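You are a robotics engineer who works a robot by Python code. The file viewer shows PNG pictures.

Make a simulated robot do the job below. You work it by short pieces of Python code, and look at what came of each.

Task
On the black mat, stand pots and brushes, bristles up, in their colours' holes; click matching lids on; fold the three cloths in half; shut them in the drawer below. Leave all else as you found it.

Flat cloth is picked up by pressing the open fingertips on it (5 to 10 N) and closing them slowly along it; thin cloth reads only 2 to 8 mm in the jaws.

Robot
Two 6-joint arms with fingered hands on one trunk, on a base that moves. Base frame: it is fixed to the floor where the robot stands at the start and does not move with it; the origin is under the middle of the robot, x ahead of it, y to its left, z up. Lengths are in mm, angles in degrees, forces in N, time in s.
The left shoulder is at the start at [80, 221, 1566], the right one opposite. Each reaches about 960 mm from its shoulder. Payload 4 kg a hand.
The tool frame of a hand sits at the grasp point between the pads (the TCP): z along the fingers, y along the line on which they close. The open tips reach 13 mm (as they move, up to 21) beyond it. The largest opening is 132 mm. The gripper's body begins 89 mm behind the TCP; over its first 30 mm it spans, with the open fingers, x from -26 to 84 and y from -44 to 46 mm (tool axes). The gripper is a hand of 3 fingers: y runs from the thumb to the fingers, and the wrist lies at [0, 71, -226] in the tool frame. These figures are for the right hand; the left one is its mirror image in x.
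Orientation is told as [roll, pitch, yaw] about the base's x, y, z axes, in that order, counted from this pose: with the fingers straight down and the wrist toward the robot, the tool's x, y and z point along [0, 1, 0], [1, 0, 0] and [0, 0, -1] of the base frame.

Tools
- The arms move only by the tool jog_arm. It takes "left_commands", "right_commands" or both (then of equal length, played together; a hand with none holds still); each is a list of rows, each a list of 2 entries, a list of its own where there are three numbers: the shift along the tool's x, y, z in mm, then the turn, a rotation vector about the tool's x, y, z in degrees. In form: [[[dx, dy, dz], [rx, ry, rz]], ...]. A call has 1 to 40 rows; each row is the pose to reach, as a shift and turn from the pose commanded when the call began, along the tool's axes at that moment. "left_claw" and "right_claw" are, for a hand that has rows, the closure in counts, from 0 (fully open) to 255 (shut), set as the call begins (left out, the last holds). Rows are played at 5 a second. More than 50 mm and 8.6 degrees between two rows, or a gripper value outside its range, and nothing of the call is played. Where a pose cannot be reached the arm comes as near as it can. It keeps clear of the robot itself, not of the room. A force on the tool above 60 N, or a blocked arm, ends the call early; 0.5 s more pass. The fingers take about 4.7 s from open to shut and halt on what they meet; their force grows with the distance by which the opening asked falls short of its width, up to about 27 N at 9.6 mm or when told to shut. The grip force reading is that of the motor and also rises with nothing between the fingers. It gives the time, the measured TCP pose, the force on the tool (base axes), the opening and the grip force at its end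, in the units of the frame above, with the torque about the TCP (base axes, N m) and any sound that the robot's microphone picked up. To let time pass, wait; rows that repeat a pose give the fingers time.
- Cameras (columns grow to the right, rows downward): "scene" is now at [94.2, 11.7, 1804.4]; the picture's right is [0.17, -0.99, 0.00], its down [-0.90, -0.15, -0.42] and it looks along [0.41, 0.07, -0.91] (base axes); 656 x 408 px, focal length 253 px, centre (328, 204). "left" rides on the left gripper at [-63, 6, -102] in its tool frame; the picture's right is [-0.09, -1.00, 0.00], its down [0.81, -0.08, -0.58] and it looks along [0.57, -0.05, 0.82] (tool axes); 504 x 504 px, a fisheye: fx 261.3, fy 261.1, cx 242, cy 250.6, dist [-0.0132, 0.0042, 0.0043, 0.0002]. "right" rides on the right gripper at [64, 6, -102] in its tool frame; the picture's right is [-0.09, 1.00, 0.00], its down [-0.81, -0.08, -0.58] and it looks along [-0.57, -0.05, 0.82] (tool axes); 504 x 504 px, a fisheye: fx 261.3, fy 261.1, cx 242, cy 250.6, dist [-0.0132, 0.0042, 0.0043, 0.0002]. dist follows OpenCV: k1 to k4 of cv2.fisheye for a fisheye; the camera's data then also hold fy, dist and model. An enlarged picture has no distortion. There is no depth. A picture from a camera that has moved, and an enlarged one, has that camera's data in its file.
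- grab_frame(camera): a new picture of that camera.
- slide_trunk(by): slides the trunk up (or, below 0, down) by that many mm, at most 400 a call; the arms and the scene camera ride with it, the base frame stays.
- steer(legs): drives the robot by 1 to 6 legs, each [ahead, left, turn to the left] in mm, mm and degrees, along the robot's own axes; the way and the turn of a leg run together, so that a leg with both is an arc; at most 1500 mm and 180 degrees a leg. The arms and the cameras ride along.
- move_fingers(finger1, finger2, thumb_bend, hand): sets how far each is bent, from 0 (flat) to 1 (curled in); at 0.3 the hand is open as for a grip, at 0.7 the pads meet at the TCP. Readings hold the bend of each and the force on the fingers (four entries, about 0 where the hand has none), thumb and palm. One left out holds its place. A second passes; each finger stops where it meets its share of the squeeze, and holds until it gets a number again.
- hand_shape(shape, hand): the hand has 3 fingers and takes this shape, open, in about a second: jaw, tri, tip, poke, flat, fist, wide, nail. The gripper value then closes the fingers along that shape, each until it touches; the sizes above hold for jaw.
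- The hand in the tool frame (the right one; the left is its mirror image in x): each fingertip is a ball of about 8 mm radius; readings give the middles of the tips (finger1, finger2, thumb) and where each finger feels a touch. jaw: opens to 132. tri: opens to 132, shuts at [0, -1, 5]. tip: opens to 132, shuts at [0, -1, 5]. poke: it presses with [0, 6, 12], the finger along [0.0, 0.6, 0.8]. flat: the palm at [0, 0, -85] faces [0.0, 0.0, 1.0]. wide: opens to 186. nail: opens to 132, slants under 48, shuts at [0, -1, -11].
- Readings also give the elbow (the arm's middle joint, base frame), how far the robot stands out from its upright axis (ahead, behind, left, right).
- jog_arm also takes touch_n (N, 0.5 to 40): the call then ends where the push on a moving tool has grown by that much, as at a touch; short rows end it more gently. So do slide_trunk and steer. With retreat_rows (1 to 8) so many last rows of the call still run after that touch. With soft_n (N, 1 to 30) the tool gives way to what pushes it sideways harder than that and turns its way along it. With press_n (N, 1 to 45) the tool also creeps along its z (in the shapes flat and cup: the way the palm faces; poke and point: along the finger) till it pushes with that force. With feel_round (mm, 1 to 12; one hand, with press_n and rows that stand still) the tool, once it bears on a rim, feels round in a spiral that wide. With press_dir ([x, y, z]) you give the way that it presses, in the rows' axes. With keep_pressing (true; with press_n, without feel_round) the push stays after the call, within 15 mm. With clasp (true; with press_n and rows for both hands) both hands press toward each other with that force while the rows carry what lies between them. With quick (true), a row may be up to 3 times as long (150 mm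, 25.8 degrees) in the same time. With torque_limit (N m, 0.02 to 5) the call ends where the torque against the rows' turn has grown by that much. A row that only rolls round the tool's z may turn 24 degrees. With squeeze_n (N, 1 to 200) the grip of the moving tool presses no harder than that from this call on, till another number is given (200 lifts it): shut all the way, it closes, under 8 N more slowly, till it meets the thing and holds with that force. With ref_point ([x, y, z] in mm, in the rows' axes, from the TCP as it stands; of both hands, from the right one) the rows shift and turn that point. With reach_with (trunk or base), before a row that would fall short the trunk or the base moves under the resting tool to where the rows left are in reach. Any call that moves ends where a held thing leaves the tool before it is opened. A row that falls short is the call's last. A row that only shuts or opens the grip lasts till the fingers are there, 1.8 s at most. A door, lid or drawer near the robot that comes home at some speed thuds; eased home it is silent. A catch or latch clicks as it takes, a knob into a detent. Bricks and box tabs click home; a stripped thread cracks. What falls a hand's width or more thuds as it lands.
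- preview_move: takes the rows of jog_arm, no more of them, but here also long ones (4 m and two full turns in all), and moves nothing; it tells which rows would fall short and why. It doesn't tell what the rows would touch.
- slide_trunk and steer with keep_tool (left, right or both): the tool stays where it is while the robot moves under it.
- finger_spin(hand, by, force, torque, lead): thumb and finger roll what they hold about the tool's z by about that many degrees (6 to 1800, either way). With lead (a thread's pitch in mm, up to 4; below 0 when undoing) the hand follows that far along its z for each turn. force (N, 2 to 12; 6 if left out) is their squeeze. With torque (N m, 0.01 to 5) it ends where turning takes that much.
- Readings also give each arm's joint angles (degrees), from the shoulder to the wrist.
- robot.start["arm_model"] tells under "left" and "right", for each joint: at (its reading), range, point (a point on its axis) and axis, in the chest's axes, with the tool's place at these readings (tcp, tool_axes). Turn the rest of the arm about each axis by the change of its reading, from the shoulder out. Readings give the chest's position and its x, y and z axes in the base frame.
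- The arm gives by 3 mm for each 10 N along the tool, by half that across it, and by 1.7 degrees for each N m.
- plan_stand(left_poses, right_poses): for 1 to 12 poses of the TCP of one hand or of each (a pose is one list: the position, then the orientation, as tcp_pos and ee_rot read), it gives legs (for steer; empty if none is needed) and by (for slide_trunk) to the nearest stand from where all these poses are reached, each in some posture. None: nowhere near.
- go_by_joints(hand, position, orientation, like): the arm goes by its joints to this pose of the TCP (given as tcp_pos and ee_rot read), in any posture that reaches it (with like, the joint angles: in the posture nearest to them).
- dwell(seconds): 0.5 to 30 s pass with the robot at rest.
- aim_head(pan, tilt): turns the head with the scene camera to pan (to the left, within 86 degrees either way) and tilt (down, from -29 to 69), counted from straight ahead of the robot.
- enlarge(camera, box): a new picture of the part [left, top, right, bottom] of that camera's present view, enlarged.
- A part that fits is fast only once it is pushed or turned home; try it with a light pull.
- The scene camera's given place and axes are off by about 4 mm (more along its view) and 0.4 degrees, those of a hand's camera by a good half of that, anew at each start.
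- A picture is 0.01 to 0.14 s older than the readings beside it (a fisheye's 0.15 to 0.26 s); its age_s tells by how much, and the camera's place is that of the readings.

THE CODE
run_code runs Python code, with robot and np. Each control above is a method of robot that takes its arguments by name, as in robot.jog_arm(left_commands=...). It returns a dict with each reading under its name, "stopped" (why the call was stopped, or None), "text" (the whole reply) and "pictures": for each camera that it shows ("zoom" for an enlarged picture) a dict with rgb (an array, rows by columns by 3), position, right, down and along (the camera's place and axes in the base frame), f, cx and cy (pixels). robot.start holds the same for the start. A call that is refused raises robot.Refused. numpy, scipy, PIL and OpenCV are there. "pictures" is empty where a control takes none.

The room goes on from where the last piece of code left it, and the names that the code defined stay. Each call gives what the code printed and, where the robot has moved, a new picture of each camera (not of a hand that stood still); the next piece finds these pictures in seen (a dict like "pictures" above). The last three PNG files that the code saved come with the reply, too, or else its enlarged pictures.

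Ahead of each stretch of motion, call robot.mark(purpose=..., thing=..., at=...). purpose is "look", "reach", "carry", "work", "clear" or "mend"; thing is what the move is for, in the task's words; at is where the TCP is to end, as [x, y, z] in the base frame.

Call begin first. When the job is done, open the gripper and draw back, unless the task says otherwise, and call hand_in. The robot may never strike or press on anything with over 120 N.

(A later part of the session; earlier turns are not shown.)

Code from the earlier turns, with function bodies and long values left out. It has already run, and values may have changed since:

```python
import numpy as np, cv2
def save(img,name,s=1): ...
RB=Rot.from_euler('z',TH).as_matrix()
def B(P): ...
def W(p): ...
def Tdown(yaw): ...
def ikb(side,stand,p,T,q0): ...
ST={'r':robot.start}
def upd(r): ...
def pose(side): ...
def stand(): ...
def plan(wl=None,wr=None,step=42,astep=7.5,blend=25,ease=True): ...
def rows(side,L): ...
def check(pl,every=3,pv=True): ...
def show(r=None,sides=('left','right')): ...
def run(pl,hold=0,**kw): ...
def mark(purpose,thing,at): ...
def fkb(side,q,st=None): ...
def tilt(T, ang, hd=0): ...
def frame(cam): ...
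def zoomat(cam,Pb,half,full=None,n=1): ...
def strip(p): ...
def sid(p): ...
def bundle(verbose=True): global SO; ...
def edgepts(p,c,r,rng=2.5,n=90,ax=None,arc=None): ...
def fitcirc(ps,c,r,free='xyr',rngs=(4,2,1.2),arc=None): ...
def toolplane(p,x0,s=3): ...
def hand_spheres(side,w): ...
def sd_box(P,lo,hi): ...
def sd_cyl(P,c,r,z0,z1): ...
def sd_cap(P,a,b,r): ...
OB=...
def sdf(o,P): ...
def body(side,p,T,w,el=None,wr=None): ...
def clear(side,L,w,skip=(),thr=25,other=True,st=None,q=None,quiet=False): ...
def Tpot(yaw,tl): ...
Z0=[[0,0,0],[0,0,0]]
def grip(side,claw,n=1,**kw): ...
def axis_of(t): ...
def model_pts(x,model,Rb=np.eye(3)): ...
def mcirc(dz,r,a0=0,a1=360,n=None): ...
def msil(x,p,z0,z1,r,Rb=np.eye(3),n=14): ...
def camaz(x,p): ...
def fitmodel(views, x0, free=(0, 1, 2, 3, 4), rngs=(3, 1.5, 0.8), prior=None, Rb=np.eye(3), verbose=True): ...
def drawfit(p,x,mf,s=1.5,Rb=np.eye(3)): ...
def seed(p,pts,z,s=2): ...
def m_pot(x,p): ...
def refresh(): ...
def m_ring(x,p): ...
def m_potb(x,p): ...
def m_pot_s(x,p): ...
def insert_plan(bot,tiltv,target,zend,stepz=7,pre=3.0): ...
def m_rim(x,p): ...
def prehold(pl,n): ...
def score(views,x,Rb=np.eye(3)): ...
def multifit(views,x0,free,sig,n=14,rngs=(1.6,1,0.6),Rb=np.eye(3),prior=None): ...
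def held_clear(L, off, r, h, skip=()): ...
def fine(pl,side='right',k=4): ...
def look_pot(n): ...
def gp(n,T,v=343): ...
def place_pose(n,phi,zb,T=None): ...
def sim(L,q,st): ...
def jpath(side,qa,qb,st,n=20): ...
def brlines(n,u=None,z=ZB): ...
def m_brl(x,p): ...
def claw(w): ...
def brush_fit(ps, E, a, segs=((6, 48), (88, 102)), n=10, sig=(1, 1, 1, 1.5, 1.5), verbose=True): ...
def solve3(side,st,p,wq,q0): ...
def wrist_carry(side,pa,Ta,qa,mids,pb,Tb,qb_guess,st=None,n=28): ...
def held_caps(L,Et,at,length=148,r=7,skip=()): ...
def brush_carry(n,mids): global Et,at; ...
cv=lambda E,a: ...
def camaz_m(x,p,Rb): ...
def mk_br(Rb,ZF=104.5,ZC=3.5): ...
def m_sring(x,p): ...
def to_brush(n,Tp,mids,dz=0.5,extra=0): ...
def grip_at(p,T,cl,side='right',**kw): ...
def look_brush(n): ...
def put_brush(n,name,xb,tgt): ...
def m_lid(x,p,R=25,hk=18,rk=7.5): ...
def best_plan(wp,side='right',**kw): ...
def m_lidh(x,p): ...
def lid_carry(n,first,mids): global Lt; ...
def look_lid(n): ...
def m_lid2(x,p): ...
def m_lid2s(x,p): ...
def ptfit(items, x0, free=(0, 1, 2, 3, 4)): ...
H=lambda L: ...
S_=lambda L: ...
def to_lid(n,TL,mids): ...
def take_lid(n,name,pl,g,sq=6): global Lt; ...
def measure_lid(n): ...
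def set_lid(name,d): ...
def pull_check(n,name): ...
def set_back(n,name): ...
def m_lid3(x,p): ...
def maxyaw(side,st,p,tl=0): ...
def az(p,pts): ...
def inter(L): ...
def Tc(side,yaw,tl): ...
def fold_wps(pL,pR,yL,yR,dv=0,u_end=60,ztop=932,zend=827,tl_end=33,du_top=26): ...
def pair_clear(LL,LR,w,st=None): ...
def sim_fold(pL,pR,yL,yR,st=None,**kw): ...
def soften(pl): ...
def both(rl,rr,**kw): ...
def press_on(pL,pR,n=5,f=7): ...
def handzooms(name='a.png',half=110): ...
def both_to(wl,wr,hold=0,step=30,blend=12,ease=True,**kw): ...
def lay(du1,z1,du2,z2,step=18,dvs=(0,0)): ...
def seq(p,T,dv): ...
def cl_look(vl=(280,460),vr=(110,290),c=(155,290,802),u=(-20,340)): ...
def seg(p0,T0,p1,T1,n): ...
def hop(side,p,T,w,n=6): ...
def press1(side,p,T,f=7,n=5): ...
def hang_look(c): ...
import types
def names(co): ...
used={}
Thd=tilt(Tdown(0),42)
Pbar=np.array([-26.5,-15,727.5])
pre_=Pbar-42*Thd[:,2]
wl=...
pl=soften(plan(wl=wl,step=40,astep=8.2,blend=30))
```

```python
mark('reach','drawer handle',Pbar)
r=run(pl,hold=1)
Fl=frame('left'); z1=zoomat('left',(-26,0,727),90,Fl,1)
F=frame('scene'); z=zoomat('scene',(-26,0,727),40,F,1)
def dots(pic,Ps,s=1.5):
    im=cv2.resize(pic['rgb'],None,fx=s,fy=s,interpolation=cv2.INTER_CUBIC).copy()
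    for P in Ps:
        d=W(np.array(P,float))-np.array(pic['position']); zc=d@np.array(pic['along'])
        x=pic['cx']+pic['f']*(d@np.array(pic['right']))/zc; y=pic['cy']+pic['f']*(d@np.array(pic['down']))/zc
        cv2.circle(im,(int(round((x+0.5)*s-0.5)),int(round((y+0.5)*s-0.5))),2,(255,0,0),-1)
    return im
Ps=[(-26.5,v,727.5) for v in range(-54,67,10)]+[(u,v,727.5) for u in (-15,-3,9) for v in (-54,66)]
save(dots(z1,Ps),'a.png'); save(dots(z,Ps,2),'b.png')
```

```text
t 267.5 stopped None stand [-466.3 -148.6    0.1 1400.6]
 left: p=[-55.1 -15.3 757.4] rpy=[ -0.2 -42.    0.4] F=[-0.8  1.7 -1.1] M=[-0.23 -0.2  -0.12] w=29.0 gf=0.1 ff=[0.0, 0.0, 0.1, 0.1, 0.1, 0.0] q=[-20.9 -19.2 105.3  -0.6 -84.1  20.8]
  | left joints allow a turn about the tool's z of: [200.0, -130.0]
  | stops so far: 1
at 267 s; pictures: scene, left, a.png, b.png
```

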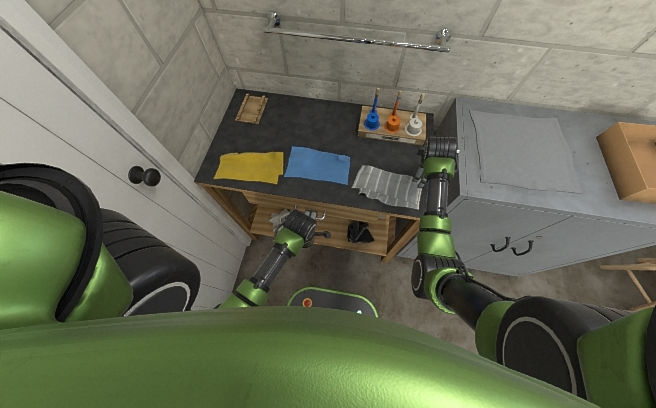

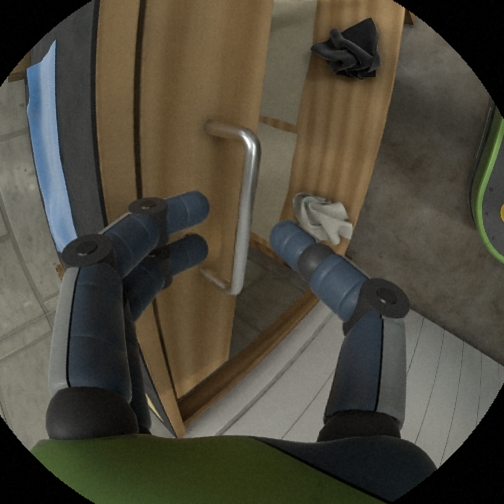

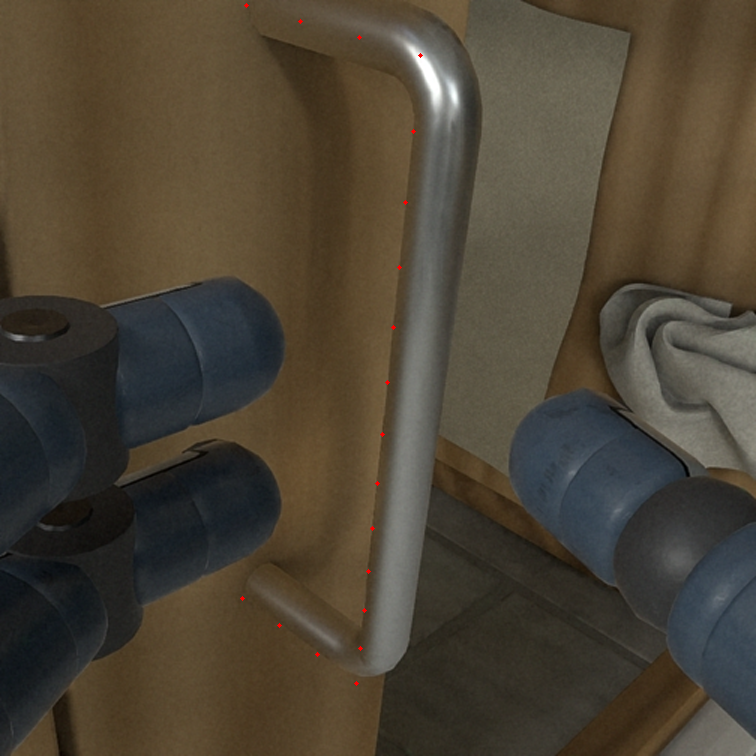

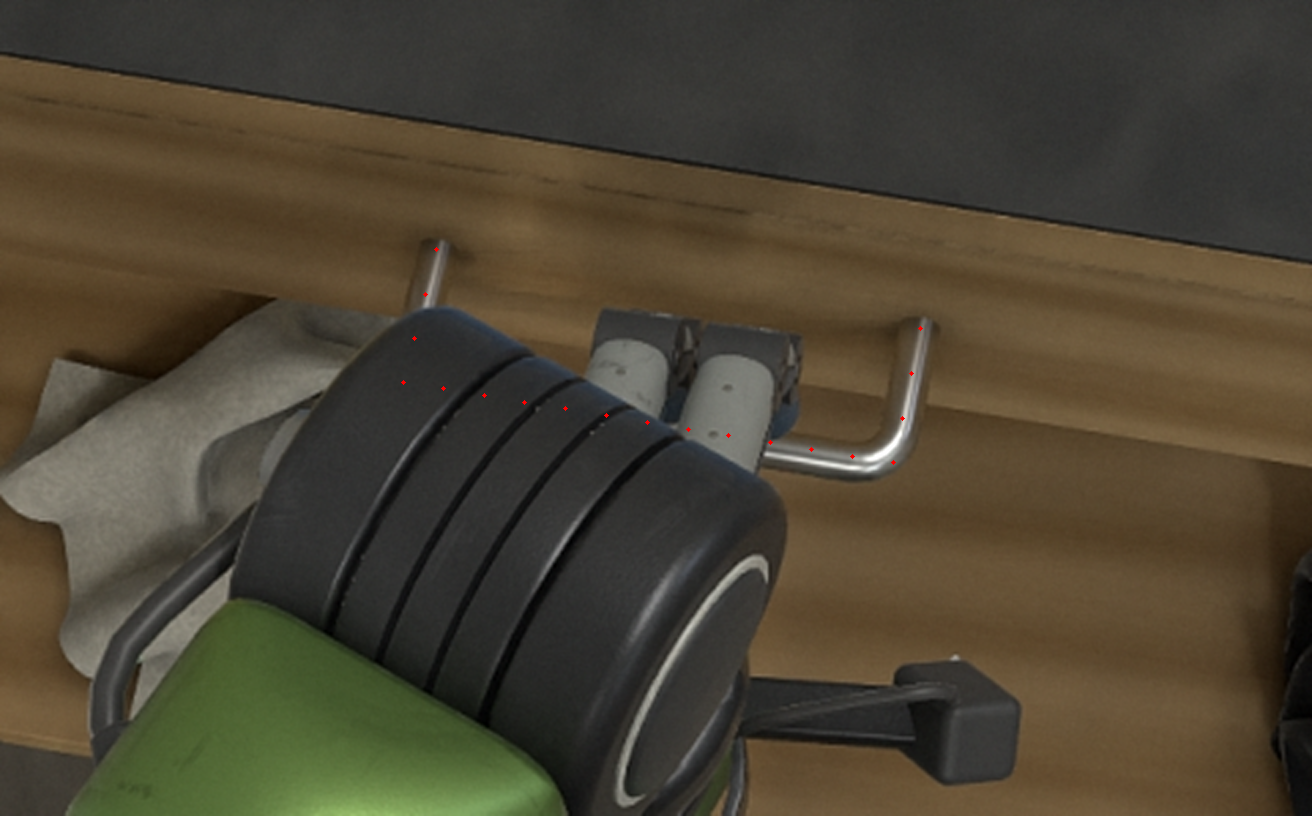

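```python
def rayb(pic,x,y,s):
    x=(x+0.5)/s-0.5; y=(y+0.5)/s-0.5
    d=np.array(pic['along'])+(x-pic['cx'])/pic['f']*np.array(pic['right'])+(y-pic['cy'])/pic['f']*np.array(pic['down'])
    o=B(np.array(pic['position'],float)); d=B(np.array(pic['position'],float)+d)-o
    return o,d/np.linalg.norm(d)
A_=[];b_=[]
for pic,x,y,s in ((z1,439,203,1.5),(z1,404,485,1.5),(z1,390,610,1.5),(z,811,456,2),(z,785,453,2)):
    o,d=rayb(pic,x,y,s); n=np.array([d[2],-d[0]]); n/=np.linalg.norm(n); A_.append(n); b_.append(n@o[[0,2]])
sol=np.linalg.lstsq(np.array(A_),np.array(b_),rcond=None)[0]; print('bar u,z',sol,np.array(A_)@sol-b_)
# width of bar gives distance too
o,d1=rayb(z1,407,203,1.5); o,d2=rayb(z1,472,203,1.5); n1=d1[[0,2]]/np.linalg.norm(d1[[0,2]]); n2=d2[[0,2]]/np.linalg.norm(d2[[0,2]])
ang=np.arccos(n1@n2); dist=np.linalg.norm(sol-o[[0,2]]); print('diam',ang*dist,'dist',dist)
for nm,(p1,p2) in {'foot R':((z1,262,10,1.5),(z,922,324,2)),'foot L':((z1,260,577,1.5),(z,437,246,2))}.items():
    (o1,d1),(o2,d2)=rayb(*p1),rayb(*p2); t=np.linalg.lstsq(np.c_[d1,-d2],o2-o1,rcond=None)[0]; print(nm,o1+t[0]*d1,o2+t[1]*d2)
```

```text
bar u,z [-24.2 716.5] [ 0.   0.1 -0.1  0.2 -0.2]
diam 10.137109316087638 dist 152.5006696390854
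foot R [ 12.4 -52.5 721.3] [ 12.7 -53.8 721.3]
foot L [ 14.   68.2 717.8] [ 14.   68.2 717.8]
at 267 s; pictures: none, as the robot has not moved
```

```python
Thd=tilt(Tdown(0),45); Pbar=np.array([-25,-15,718.]); Pg=Pbar+1.5*Thd[:,2]
OB['handle']=('cap',(-25,-53,718),(-25,68,718),6); OB['dfront']=('box',(12,-262,672),(30,274,765))
pl=soften(plan(wl=[(Pg-26*Thd[:,2],Thd),(Pg,Thd)],step=12,blend=8))
mark('reach','drawer handle',Pg)
r=run(pl,left_claw=claw(25),touch_n=6)
if not r['stopped']:
    r=upd(robot.jog_arm(left_commands=[Z0]*3,left_claw=255)); show(r,('left',)); print(r['left_fingertips'])
Fl=frame('left'); z1=zoomat('left',Pbar,70,Fl,1); save(z1['rgb'],'a.png',1.5)
```

```text
t 270.4 stopped None stand [-466.2 -148.7    0.1 1400.6]
 left: p=[-23.2 -15.  717.4] rpy=[  0.1 -44.8  -0.2] F=[-1.   2.  -1.8] M=[-0.25 -0.29 -0.16] w=24.4 gf=0.0 ff=[0.1, 0.1, 0.1, 0.1, 0.0, 0.1] q=[-19.2 -14.7  94.   -1.7 -74.7  19.1]
  | left joints allow a turn about the tool's z of: [200.0, -130.0]
  | stops so far: 1
t 272.5 stopped None stand [-464.7 -148.3    0.1 1400.5]
 left: p=[-22.1 -14.8 713.7] rpy=[  0.2 -45.   -0.3] F=[ 3.6  2.1 -6.2] M=[-0.28 -0.24 -0.15] w=0.0 gf=26.8 ff=[10.0, 8.6, 0.0, 0.0, 22.0, 0.1] q=[-19.3 -14.6  93.4  -1.9 -73.9  19.3]
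  | left_touch: [[-8.4, 2.8, -2.4], [8.8, 2.7, -1.8], [0.2, -1.6, -2.8]]
  | left joints allow a turn about the tool's z of: [200.0, -130.0]
  | stops so far: 1
[[-11.4, 2.6, 4.1], [12.5, 3.2, 4.1], [-0.2, -2.7, 1.9]]
at 272 s; pictures: scene, left, a.png
```

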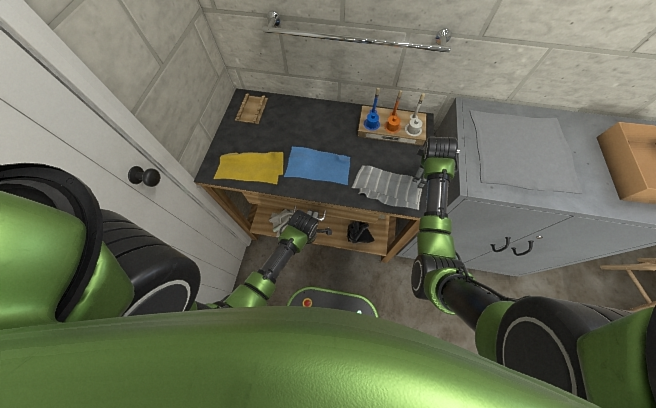

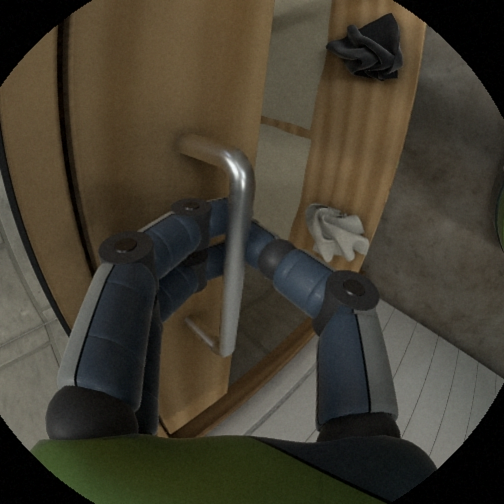

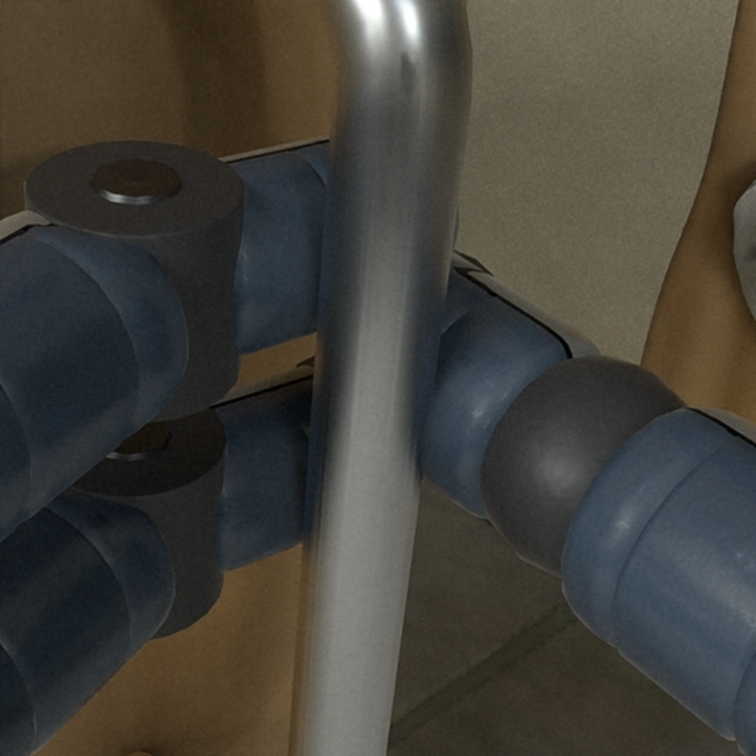

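```python
p0,T0=pose('left'); Pd0=p0.copy()
mark('work','drawer',p0+[-260,0,0])
r=upd(robot.jog_arm(left_commands=rows('left',[(p0+[-d,0,0],T0) for d in (5,10,15,20,25)]),touch_n=22)); show(r,('left',))
if not r['stopped']:
    p1,_=pose('left')
    pl=plan(wl=[(np.array([p0[0]-200,p0[1],p1[2]]),tilt(Tdown(0),42))],step=17)
    check(pl,every=30)
    r=run(pl,soft_n=12)
F=frame('scene'); z=zoomat('scene',(-90,0,720),130,F,1); save(z['rgb'],'a.png',2)
```

```text
t 273.9 stopped None stand [-465.  -148.3    0.1 1400.6]
 left: p=[-47.1 -14.7 713.7] rpy=[  0.2 -45.1  -0.3] F=[ 3.6  2.7 -5.6] M=[-0.29 -0.28 -0.18] w=0.0 gf=27.0 ff=[10.0, 8.5, 0.0, 0.0, 21.1, 0.1] q=[-21.2 -18.   96.   -2.1 -73.2  21.3]
  | left_touch: [[-9.5, 3.2, -1.5], [8.6, 3.1, -1.8], [0.0, -1.9, -3.0]]
  | left joints allow a turn about the tool's z of: [200.0, -130.0]
  | stops so far: 1
left 12 rows
  0 p=[-56.1 -14.7 713.7] e= 0.0 dq=   1 q=[-21.4 -19.1  96.6  -1.9 -73.   21.7] el=[-468.8  103.5 1034.2] wr=[-165.3  -15.   923.3]
 11 p=[-222.1  -14.8  713.7] e= 0.0 dq=   2 q=[-52.3 -37.6 107.7  -1.6 -68.9  52.8] el=[-509.7  229.  1080.8] wr=[-320.4  -14.8  928.7]
every row is in reach
left fingertips at the last pose, as now bent (base frame): [[331.0, 128.0, 716.0], [325.0, 151.0, 717.0], [323.0, 138.0, 713.0]]
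t 276.9 stopped None stand [-465.7 -147.6    0.1 1400.6]
 left: p=[-222.2  -14.   713.6] rpy=[  0.1 -42.   -0.1] F=[ 4.   2.5 -7.2] M=[-0.23 -0.25 -0.12] w=0.0 gf=26.9 ff=[10.1, 8.6, 0.0, 0.0, 22.5, 0.0] q=[-52.8 -37.6 107.8  -1.9 -69.1  53. ]
  | left_touch: [[-8.6, 3.4, -2.4], [9.1, 3.2, -2.3], [0.3, -0.8, -2.4]]
  | left joints allow a turn about the tool's z of: [150.0, -90.0]
  | stops so far: 1
at 277 s; pictures: scene, left, a.png
```

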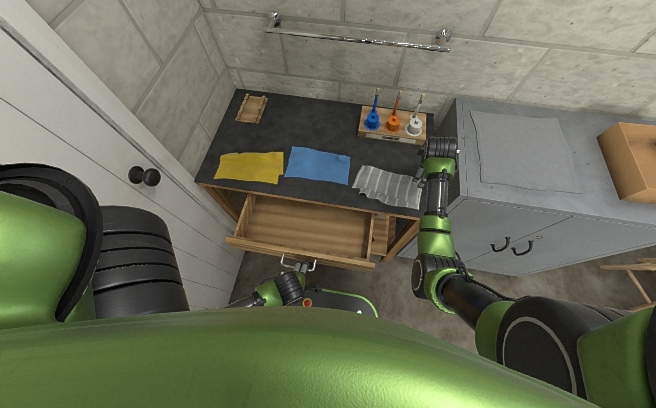

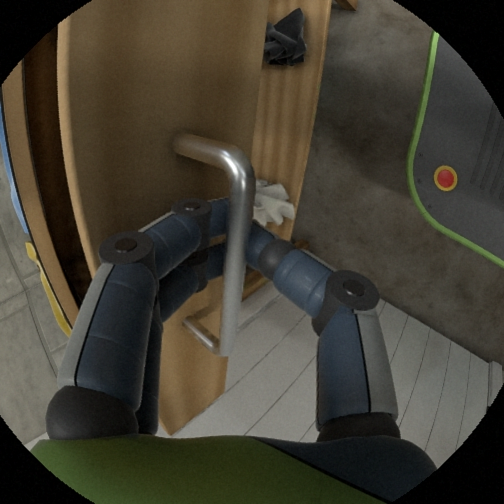

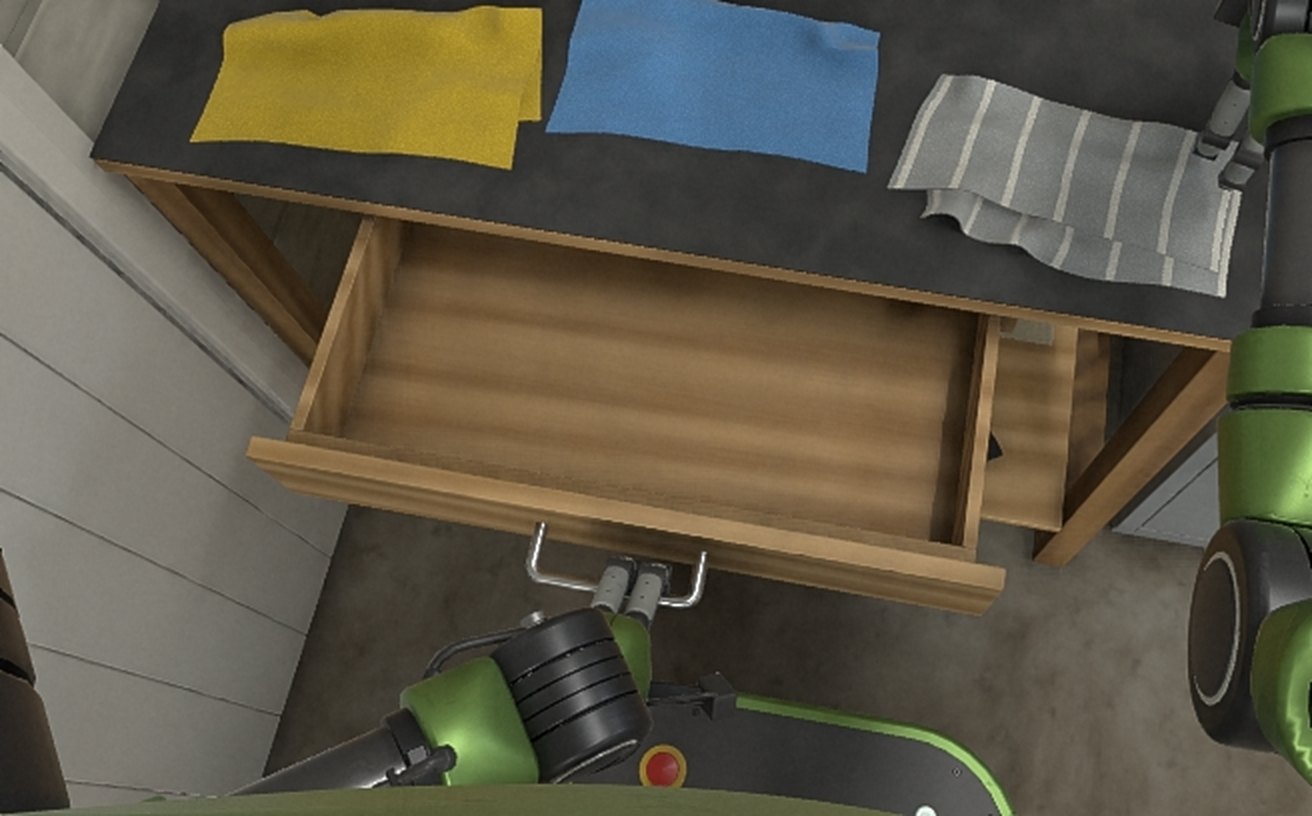

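```python
p1,_=pose('left')
pl=plan(wl=[(np.array([-298,p1[1],p1[2]+0.5]),tilt(Tdown(0),40))],step=5,ease=False)
check(pl,every=5)
r=run(pl,touch_n=8)
print('travel',Pd0[0]-pose('left')[0][0])
F=frame('scene'); zD=zoomat('scene',(-130,0,720),140,F,1); save(zD['rgb'],'a.png',2)
```

```text
left 16 rows
  0 p=[-226.9  -14.   713.6] e= 0.0 dq=   1 q=[-53.9 -37.9 107.8  -1.5 -68.9  54.3] el=[-507.   234.4 1081.8] wr=[-324.8  -14.3  928.8]
  5 p=[-250.6  -14.   713.8] e= 0.0 dq=   2 q=[-64.2 -39.5 108.6  -1.1 -68.6  64.5] el=[-480.1  260.8 1087.6] wr=[-346.1  -14.2  930. ]
 10 p=[-274.3  -14.   713.9] e= 0.0 dq=   3 q=[-76.6 -40.6 109.1  -0.5 -68.4  76.7] el=[-438.9  281.8 1091.7] wr=[-367.5  -14.1  931.2]
 15 p=[-298.   -14.   714.1] e= 0.0 dq=   3 q=[-90.4 -41.  109.5   0.1 -68.4  90.3] el=[-387.3  290.  1093.5] wr=[-388.8  -14.1  932.4]
every row is in reach
left fingertips at the last pose, as now bent (base frame): [[257.0, 112.0, 716.0], [251.0, 135.0, 717.0], [249.0, 122.0, 714.0]]
t 280.6 stopped None stand [-465.3 -147.6    0.1 1400.5]
 left: p=[-296.7  -13.6  713.7] rpy=[ -0.1 -40.    0.3] F=[  3.9   1.  -10.7] M=[-0.19 -0.27 -0.1 ] w=0.0 gf=26.9 ff=[10.3, 8.9, 0.1, 0.0, 25.0, 0.1] q=[-90.2 -41.  109.6  -0.1 -68.6  90.1]
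  | left_touch: [[-8.7, 3.1, -2.0], [10.1, 2.5, -1.3], [0.9, -1.3, -3.0]]
  | left joints allow a turn about the tool's z of: [70.0, -40.0]
  | stops so far: 1
travel 274.6482086429803
at 281 s; pictures: scene, left, a.png
```

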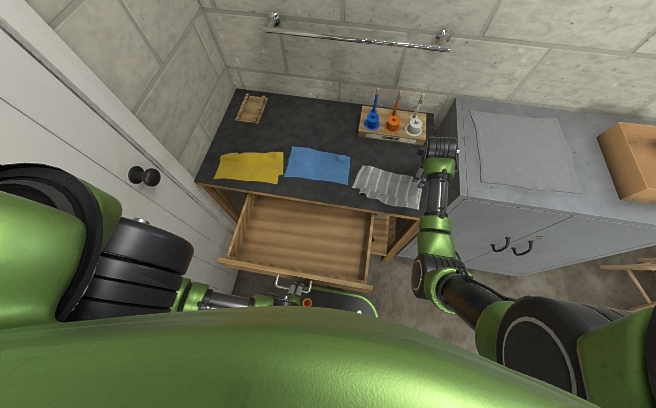

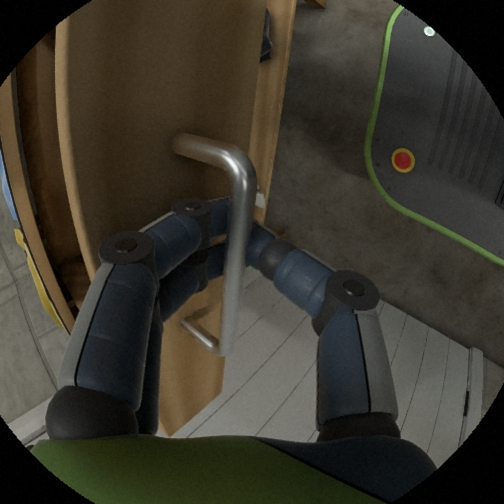

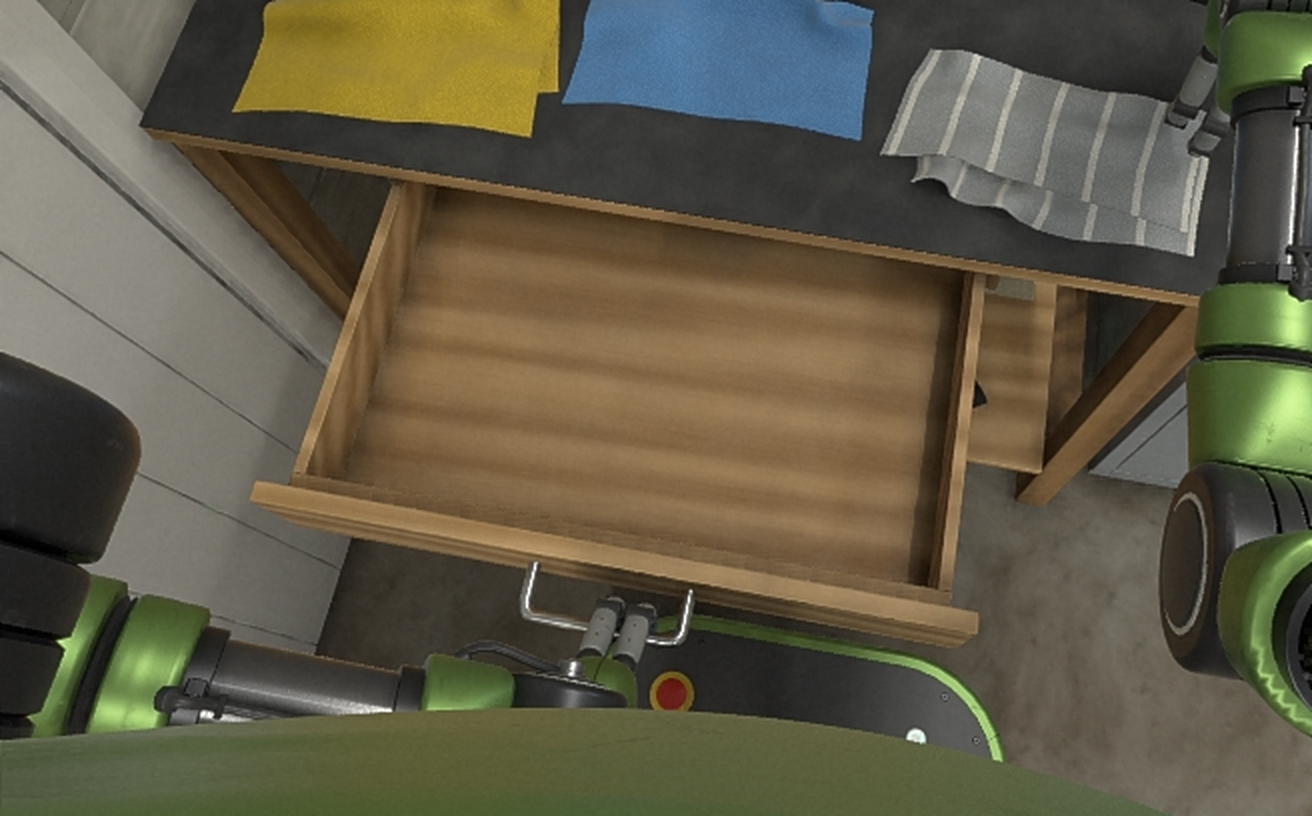

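```python
def tri2(p1,p2,sh):
    (o1,d1),(o2,d2)=rayb(*p1),rayb(*p2); o1=o1+sh
    t=np.linalg.lstsq(np.c_[d1,-d2],o2-o1,rcond=None)[0]; return ((o1+t[0]*d1).round(1),(o2+t[1]*d2).round(1))
sh=np.array([-74.5,0,0])
for nm,a_,b_ in (('panel TL',(248,455),(251,500)),('panel TR',(1004,590),(977,635)),('panel back TR',(1005,568),(977,613)),('box in TL',(302,432),(305,474)),('box out TR',(976,548),(950,592))):
    print(nm,tri2((z,*a_,2),(zD,*b_,2),sh))
def atz(pic,x,y,s,zz):
    o,d=rayb(pic,x,y,s); return (o+d*(zz-o[2])/d[2]).round(1)
def atv(pic,x,y,s,v):
    o,d=rayb(pic,x,y,s); return (o+d*(v-o[1])/d[1]).round(1)
for zz in (745,755,765):
    print(zz,'L in',atz(zD,305,474,2,zz),atz(zD,405,185,2,zz),'R in',atz(zD,940,590,2,zz),atz(zD,975,275,2,zz),'panel',atz(zD,251,500,2,zz),atz(zD,977,635,2,zz))
F=frame('scene'); zl_=zoomat('scene',(-190,245,720),35,F,1); zr_=zoomat('scene',(-190,-230,720),35,F,1)
save(np.vstack([cv2.resize(zl_['rgb'],None,fx=1.5,fy=1.5,interpolation=cv2.INTER_CUBIC),cv2.resize(zr_['rgb'],None,fx=1.5,fy=1.5,interpolation=cv2.INTER_CUBIC)]),'a.png')
```

```text
panel TL (array([-264.2,  270. ,  781.2]), array([-264.2,  270.1,  781.3]))
panel TR (array([-265.1, -262.2,  782.3]), array([-265.1, -261.7,  782.2]))
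panel back TR (array([-250.7, -261.3,  783.6]), array([-250.7, -260. ,  783.4]))
box in TL (array([-234.2,  250.8,  751.6]), array([-234.2,  250.6,  751.5]))
box out TR (array([-238.4, -241.7,  774.3]), array([-238.4, -240.9,  774.2]))
745 L in [-233.2  253.4  745. ] [ 19.8 252.8 745. ] R in [-233.6 -236.9  745. ] [  21.3 -236.2  745. ] panel [-259.4  287.2  745. ] [-260.3 -267.   745. ]
755 L in [-234.8  249.   755. ] [ 15.3 248.5 755. ] R in [-235.2 -235.8  755. ] [  16.9 -235.1  755. ] panel [-260.7  282.5  755. ] [-261.6 -265.5  755. ]
765 L in [-236.4  244.7  765. ] [ 10.9 244.2 765. ] R in [-236.8 -234.7  765. ] [  12.5 -234.   765. ] panel [-262.1  277.8  765. ] [-262.9 -264.1  765. ]
at 281 s; pictures: a.png
```

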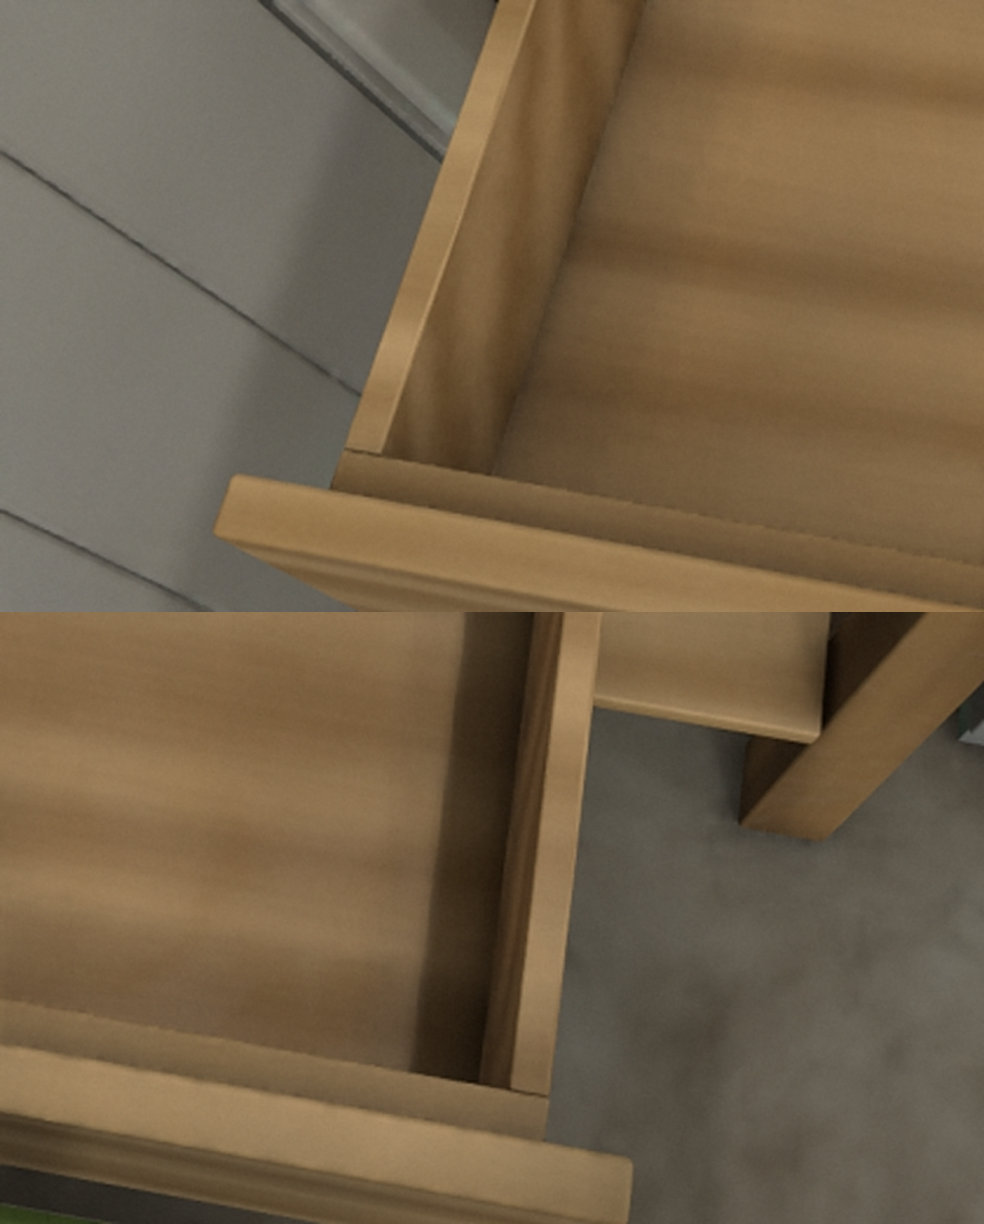

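```python
print('floor',atv(zl_,570,240,1.5,249),atv(zl_,515,410,1.5,249),atv(zr_,507,900-612,1.5,-236))
OB['handle']=('cap',(-302,-53,719),(-302,68,719),6); OB['dfront']=('box',(-264,-263,668),(-247,275,775))
OB['dwF']=('box',(-247,-247,670),(-235,260,756)); OB['dwL']=('box',(-247,249,670),(100,260,756)); OB['dwR']=('box',(-247,-247,670),(100,-236,756))
OB['mat']=('box',(-1,-450,775),(520,458,800.5))
p1,T1=pose('left')
plA=plan(wl=[(p1+[-2,0,3],T1),(p1+[-14,0,22],tilt(Tdown(0),38)),(p1+[-23,-2,52],tilt(Tdown(0),34))],step=9,blend=6)
TL=Tc('left',176,-4); TR=Tc('right',166,-4)
pL=np.array([169,-201,830.]); pR=np.array([148,-377,830.])
wl=[(np.array([-312,-24,812.]),tilt(Tdown(-4),32)),(np.array([-200,-60,845.]),tilt(Tdown(-40),30)),(np.array([-50,-120,865.]),tilt(Tdown(-102),18)),(np.array([125,-185,868.]),tilt(Tdown(-166),0)),(pL+[0,0,22],TL),(pL,TL)]
full=plan(wl=[(p1+[-2,0,3],T1),(p1+[-14,0,22],tilt(Tdown(0),38)),(p1+[-23,-2,52],tilt(Tdown(0),34))]+wl,step=40,astep=8.2,blend=20)
check(full,every=3)
clear('left',full['left'],30,thr=30,other=False)
pair_clear(full['left'],[pose('right')]*len(full['left']),48)
```

```text
floor [-155.6  249.   680.1] [-204.6  249.   679.4] [-175.3 -236.   684.8]
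left 26 rows
  0 p=[-307.6  -13.8  732.4] e= 0.0 dq=   4 q=[-92.6 -42.5 113.8   2.  -71.2  91.9] el=[-378.3  297.6 1099. ] wr=[-391.7  -13.9  953.3]
  3 p=[-285.4  -32.5  819.8] e= 0.0 dq=  16 q=[-70.1 -40.3 129.6   4.7 -99.4  60.1] el=[-461.2  273.5 1090.6] wr=[-344.5  -47.5 1048.2]
  6 p=[-210.2  -56.7  842. ] e=10.6 dq=  12 q=[ -56.2  -29.5  126.6  -10.6 -115.    22.2] el=[-472.5  198.2 1055.7] wr=[-280.8  -87.5 1061. ]
  7 p=[-188.5  -64.6  846.5] e=18.1 dq=  12 q=[ -53.3  -27.2  125.3  -16.2 -115.     9.8] el=[-470.5  182.7 1050. ] wr=[-264.6  -92.8 1060.7]
  8 p=[-169.3  -72.3  849.1] e=22.0 dq=  12 q=[ -51.   -24.5  123.6  -21.4 -115.    -2.2] el=[-464.6  166.5 1044. ] wr=[-247.7 -100.2 1060.6]
  9 p=[-150.   -80.   851.7] e=23.3 dq=  12 q=[ -49.2  -21.4  121.6  -26.6 -115.   -13.8] el=[-454.6  149.3 1037.9] wr=[-229.9 -110.3 1061.4]
 10 p=[-130.8  -87.7  854.2] e=22.0 dq=  11 q=[ -48.   -17.9  119.3  -31.7 -115.   -25. ] el=[-441.2  131.3 1032.4] wr=[-211.5 -123.1 1063.2]
 11 p=[-111.6  -95.4  856.8] e=18.2 dq=  11 q=[ -47.3  -14.1  116.7  -36.6 -115.   -35.7] el=[-425.   112.3 1027.9] wr=[-192.5 -138.6 1065.8]
 12 p=[ -92.4 -103.   859.3] e=11.7 dq=  10 q=[ -46.9  -10.   113.6  -41.1 -115.   -45.7] el=[-406.9   92.5 1025. ] wr=[-173.2 -156.2 1069.1]
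 13 p=[ -73.2 -110.7  861.9] e= 2.7 dq=   9 q=[ -46.7   -5.7  110.2  -45.2 -115.   -55.2] el=[-387.6   72.1 1024.1] wr=[-153.6 -175.4 1073.2]
 15 p=[ -32.9 -126.4  865.3] e= 0.0 dq=   8 q=[ -44.3   -0.3  105.   -48.4 -107.1  -72.4] el=[-362.1   47.3 1025.8] wr=[-118.  -190.  1076.5]
 18 p=[  31.2 -150.1  866.4] e= 0.0 dq=   8 q=[-38.5   7.5  97.  -43.8 -91.4 -96.6] el=[-320.4   18.9 1034.2] wr=[ -53.5 -192.8 1083. ]
 21 p=[  95.2 -173.9  867.5] e= 0.0 dq=   8 q=[ -33.6   17.2   85.1  -34.3  -77.8 -120.8] el=[-265.5   -8.8 1054.1] wr=[  19.7 -197.9 1090.2]
 24 p=[ 167.3 -200.4  845.3] e= 0.0 dq=  11 q=[ -29.2   31.7   60.1  -21.7  -62.3 -141.5] el=[-187.8  -39.  1102.1] wr=[ 112.  -205.7 1075.1]
 25 p=[ 169. -201.  830.] e= 0.0 dq=   4 q=[ -29.1   32.5   56.2  -22.   -59.4 -140.8] el=[-184.1  -40.6 1105.3] wr=[ 114.4 -205.9 1060. ]
left hand would fall short: row 7, 8, 9, 10, 11, 12, 13, 14, 15, 16, 17, 18, 19 (row 7: joint 5 at its end (1 is at the shoulder); short by 23.0 mm and 7.0 degrees; another posture of the arm reaches the last pose; with reach_with the robot looks for a place from which the rows are in reach)
left fingertips at the last pose, as now bent (base frame): [[739.0, 49.0, 831.0], [745.0, 25.0, 832.0], [747.0, 39.0, 832.0]]
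 left n=26 ikerr=23.3 qmin=[ -93.  -45.   56.  -48. -115. -142.] qmax=[-29.  32. 130.   7. -59.  92.] dq=16 {'handle': (7.1, 'tip', 0), 'dfront': (14.4, 'tip', 0), 'mat': (14.9, 'tip', 25)}
 pair (np.float64(32.3), 'wrist', 'wrist', 24)
at 281 s; pictures: scene
```

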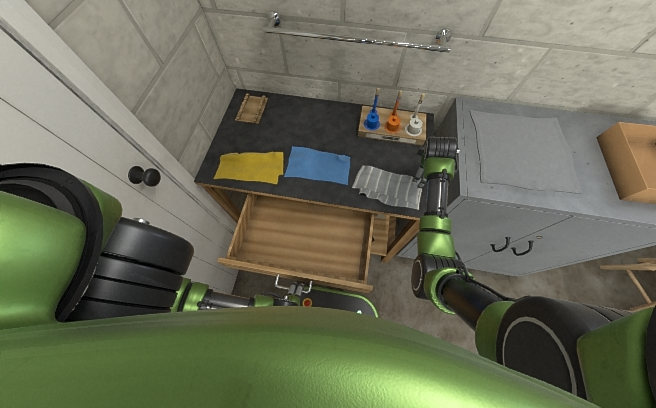

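```python
qa,_,_,_=ikb('left',stand(),wl[0][0],wl[0][1],np.array(ST['r']['left_joint angles']))
qb,_,_,_=ikb('left',stand(),wl[3][0],wl[3][1],np.array([-30,20,0,80,-25,-70,-135.]))
mid=[]
for t in (0.2,0.4,0.6,0.8):
    res=fkb('left',qa+(qb-qa)*t); mid.append((res[0],res[1])); print(res[0].round())
wl2=[wl[0]]+mid+wl[3:]
full=plan(wl=[(p1+[-2,0,3],T1),(p1+[-14,0,22],tilt(Tdown(0),38)),(p1+[-23,-2,52],tilt(Tdown(0),34))]+wl2,step=42,astep=8.2,blend=20)
check(full,every=3)
clear('left',full['left'],30,thr=30,other=False)
pair_clear(full['left'],[pose('right')]*len(full['left']),48)
```

```text
[-253. -160.  797.]
[-187. -261.  801.]
[-106. -305.  807.]
[  -0. -280.  821.]
left 27 rows
  0 p=[-308.   -13.8  733.3] e= 0.0 dq=   4 q=[-92.6 -42.6 114.    2.1 -71.3  91.9] el=[-378.2  297.9 1099.3] wr=[-391.7  -13.9  954.3]
  3 p=[-295.3  -62.6  807.8] e= 0.0 dq=  10 q=[-78.8 -40.5 127.2   4.9 -89.3  66.1] el=[-430.3  283.1 1091.4] wr=[-363.7  -49.5 1033.7]
  6 p=[-253.2 -158.1  797.7] e= 0.0 dq=  10 q=[-71.2 -31.1 119.5   0.2 -86.1  35.7] el=[-440.3  225.1 1060.3] wr=[-329.9  -97.3 1012.8]
  9 p=[-207.2 -230.4  799.5] e= 0.0 dq=  10 q=[-64.  -21.9 112.5  -5.4 -84.4   5.8] el=[-434.   166.3 1038.8] wr=[-283.3 -141.2 1004.8]
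 12 p=[-154.9 -278.4  803.2] e= 0.0 dq=  10 q=[-56.5 -12.5 105.3 -10.3 -82.2 -24.2] el=[-412.4  109.2 1026.6] wr=[-222.4 -177.  1005.7]
 15 p=[ -95.8 -302.4  808.4] e= 0.0 dq=  10 q=[-50.1  -2.9  97.8 -15.  -79.2 -53. ] el=[-376.1   58.3 1024.5] wr=[-155.1 -205.4 1015.7]
 18 p=[ -23.6 -285.2  818.3] e= 0.0 dq=   9 q=[-43.2   6.2  90.9 -20.  -77.4 -81.9] el=[-330.8   18.9 1032.4] wr=[ -79.6 -216.2 1037.3]
 21 p=[  56.  -237.2  842.3] e= 0.0 dq=  10 q=[ -36.5   15.4   84.3  -24.7  -76.  -110.4] el=[-278.5   -8.4 1049.7] wr=[  -2.2 -212.4 1070.1]
 24 p=[ 144.1 -191.9  861.1] e= 0.0 dq=   9 q=[ -30.5   26.3   71.   -25.5  -68.5 -136.7] el=[-215.4  -29.1 1082. ] wr=[  81.2 -203.4 1088.7]
 26 p=[ 169. -201.  830.] e= 0.0 dq=   4 q=[ -29.1   32.5   56.2  -22.   -59.4 -140.8] el=[-184.1  -40.6 1105.3] wr=[ 114.4 -205.9 1060. ]
every row is in reach
left fingertips at the last pose, as now bent (base frame): [[739.0, 49.0, 831.0], [745.0, 25.0, 832.0], [747.0, 39.0, 832.0]]
 left n=27 ikerr=0.0 qmin=[ -93.  -45.   56.  -28.  -89. -141.] qmax=[-29.  32. 129.   7. -59.  92.] dq=11 {'dfront': (-4.7, 'tip', 7), 'mat': (0.5, 'tip', 18), 'handle': (7.4, 'tip', 0), 'dwF': (14.3, 'tip', 7), 'dwR': (16.1, 'tip', 10)}
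 pair (np.float64(32.3), 'wrist', 'wrist', 25)
at 281 s; pictures: scene
```

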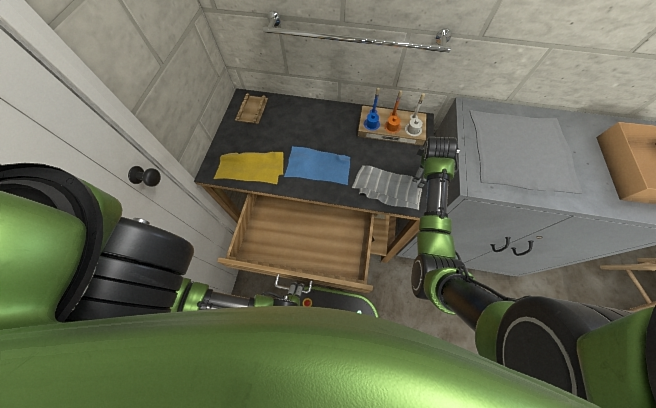

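```python
PP=[np.array([-240,-72,828.]),np.array([-150,-115,842.]),np.array([-60,-150,854.]),np.array([35,-175,864.])]
wl2=[wl[0]]+[(p,T) for p,(_,T) in zip(PP,mid)]+[(np.array([125,-194,866.]),wl[3][1])]+wl[4:]
full=plan(wl=[(p1+[-2,0,3],T1),(p1+[-14,0,22],tilt(Tdown(0),38)),(p1+[-23,-2,52],tilt(Tdown(0),34))]+wl2,step=42,astep=8.2,blend=20)
check(full,every=3)
clear('left',full['left'],30,thr=40,other=False)
pair_clear(full['left'],[pose('right')]*len(full['left']),48)
```

```text
left 27 rows
  0 p=[-308.   -13.8  733.2] e= 0.0 dq=   4 q=[-92.6 -42.5 114.    2.1 -71.3  91.9] el=[-378.2  297.9 1099.3] wr=[-391.7  -13.9  954.3]
  3 p=[-291.6  -37.6  816.5] e= 0.0 dq=  14 q=[-73.9 -44.7 130.1   4.7 -88.4  61.1] el=[-454.1  300.  1107.8] wr=[-360.   -24.5 1042.4]
  6 p=[-240.2  -71.5  827.8] e= 0.0 dq=  16 q=[-49.5 -43.3 129.7   1.  -84.4  13.9] el=[-537.6  246.7 1101.8] wr=[-316.9  -10.7 1043. ]
  9 p=[-177.2 -102.   837.8] e= 0.0 dq=  12 q=[-32.4 -34.9 126.4  -1.3 -83.4 -25.9] el=[-543.2  170.6 1071.5] wr=[-253.4  -12.8 1043. ]
 12 p=[-114.1 -129.   846.8] e= 0.0 dq=   9 q=[-26.  -23.5 121.   -3.4 -83.2 -55.2] el=[-491.3  122.5 1041.7] wr=[-181.7  -27.6 1049.4]
 15 p=[ -51.  -152.4  854.9] e= 0.0 dq=   8 q=[-24.8 -11.3 113.6  -6.7 -81.8 -79.3] el=[-421.2   87.7 1025.8] wr=[-110.3  -55.3 1062.2]
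 18 p=[  13.7 -169.4  861.8] e= 0.0 dq=   7 q=[ -26.6    1.3  103.9  -13.3  -80.5 -100. ] el=[-346.4   51.7 1027. ] wr=[ -42.3 -100.3 1080.8]
 21 p=[  75.1 -183.5  864.9] e= 0.0 dq=   6 q=[ -29.8   13.6   90.5  -21.4  -77.5 -118.3] el=[-279.2   10.4 1045.7] wr=[  16.9 -158.5 1092.7]
 24 p=[ 143.6 -197.   860.1] e= 0.0 dq=   9 q=[ -31.    26.7   70.3  -25.8  -68.4 -135.9] el=[-214.5  -31.6 1083.3] wr=[  80.6 -208.6 1087.7]
 26 p=[ 169. -201.  830.] e= 0.0 dq=   4 q=[ -29.1   32.5   56.2  -22.   -59.4 -140.8] el=[-184.1  -40.6 1105.3] wr=[ 114.4 -205.9 1060. ]
every row is in reach
left fingertips at the last pose, as now bent (base frame): [[739.0, 49.0, 831.0], [745.0, 25.0, 832.0], [747.0, 39.0, 832.0]]
 left n=27 ikerr=0.0 qmin=[ -93.  -45.   56.  -28.  -88. -141.] qmax=[-25.  32. 130.   7. -59.  92.] dq=16 {'handle': (7.4, 'tip', 0), 'dfront': (14.8, 'tip', 0), 'mat': (14.9, 'tip', 26), 'dwF': (31.8, 'tip', 0)}
 pair (np.float64(29.6), 'wrist', 'wrist', 24)
at 281 s; pictures: scene
```

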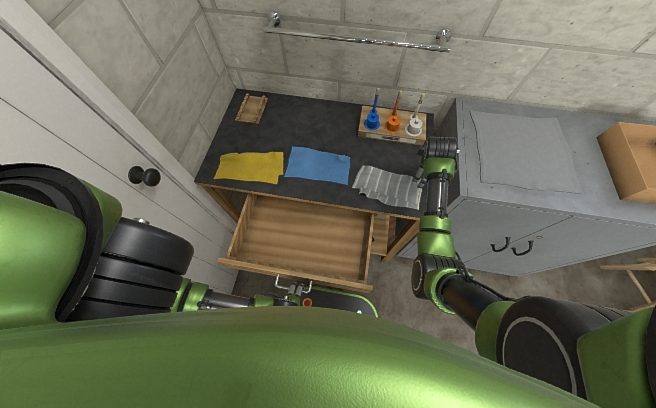

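```python
mark('clear','drawer handle',p1+[-23,-2,52])
r=upd(robot.jog_arm(left_commands=[Z0]+rows('left',plA['left']),left_claw=claw(23))); show(r,('left',))
pL=np.array([169,-201,834.]); pR=np.array([148,-377,836.])
if not r['stopped'] and abs(r['left_force'][0])<6:
    wl3=wl2[:-2]+[(pL+[0,0,20],TL),(pL,TL)]
    pl=soften(plan(wl=wl3,step=42,astep=8.2,blend=20)); n=len(pl['left'])
    b,Tb=pose('right'); pl['right']=[(b,Tb)]*(n-6)+[(p-[0,0,14*np.sin(np.pi*(0.6*((i+1)/6)**2*(3-2*(i+1)/6)+0.4*(i+1)/6))],T) for i,(p,T) in enumerate(seg(b,Tb,pR,TR,6))]
    check(pl,every=40); pair_clear(pl['left'],pl['right'],48)
    mark('reach','striped cloth',(pL+pR)/2-[0,0,16])
    r=run(pl,hold=1,left_claw=claw(48),right_claw=claw(48))
    cl_look(vl=(-280,-110),vr=(-460,-290),c=(110,-286,802),u=(-20,260))
```

```text
t 284.8 stopped None stand [-466.5 -147.9    0.1 1400.6]
 left: p=[-322.8  -17.9  769.2] rpy=[ -0.3 -34.1   0. ] F=[-0.9  1.5 -1.8] M=[-0.21 -0.25 -0.08] w=23.8 gf=0.1 ff=[0.0, 0.1, 0.0, 0.0, 0.0, 0.0] q=[-91.6 -44.5 122.1   6.  -77.2  89.8]
  | left joints allow a turn about the tool's z of: [50.0, -40.0]
  | stops so far: 1
left 26 rows
  0 p=[-317.2  -21.1  791.4] e= 0.0 dq=   8 q=[-85.  -44.7 126.1   7.  -83.2  82.2] el=[-410.7  308.1 1108. ] wr=[-380.8  -23.  1019.1]
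 25 p=[ 169. -201.  834.] e= 0.0 dq=   1 q=[ -29.    32.6   56.7  -21.8  -59.9 -141.1] el=[-184.7  -40.8 1105.9] wr=[ 114.4 -205.9 1064. ]
right 26 rows
  0 p=[ 160.3 -383.5  848.7] e= 0.0 dq=   1 q=[  -0.3   15.9   84.3  -10.6  -62.2 -164. ] el=[-249.4 -368.4 1050.7] wr=[  93.9 -365.7 1074.9]
 25 p=[ 148. -377.  836.] e= 0.0 dq=   0 q=[  -1.    16.1   82.6  -10.7  -64.2 -163.6] el=[-248.5 -366.7 1051.1] wr=[  95.3 -359.9 1065.9]
every row is in reach
left fingertips at the last pose, as now bent (base frame): [[724.0, 48.0, 830.0], [732.0, 25.0, 830.0], [766.0, 48.0, 828.0]]
right fingertips at the last pose, as now bent (base frame): [[718.0, -147.0, 834.0], [743.0, -123.0, 832.0], [787.0, -136.0, 830.0]]
 pair (np.float64(27.1), 'wrist', 'wrist', 25)
t 291.6 stopped None stand [-464.7 -149.5    0.1 1400.6]
 left: p=[ 169.6 -200.9  833.6] rpy=[  -0.3   -4.  -175.9] F=[ 0.3 -0.2 -0.1] M=[-0.    0.04  0.02] w=47.9 gf=0.1 ff=[0.0, 0.0, 0.0, 0.0, 0.0, 0.0] q=[ -29.3   32.2   57.7  -21.9  -60.4 -141.1]
 right: p=[ 148.4 -377.8  835.6] rpy=[  1.1  -3.9 165.9] F=[ 0.3 -0.7  0.4] M=[0.14 0.04 0.02] w=47.9 gf=0.1 ff=[0.1, 0.1, 0.0, 0.1, 0.1, 0.0] q=[  -0.8   15.5   83.8  -10.8  -64.6 -163.7]
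  | left joints allow a turn about the tool's z of: [20.0, -50.0]
  | right joints allow a turn about the tool's z of: [110.0, 0.0]
  | stops so far: 1
at 292 s; pictures: scene, right, left, a.png, h.png
```

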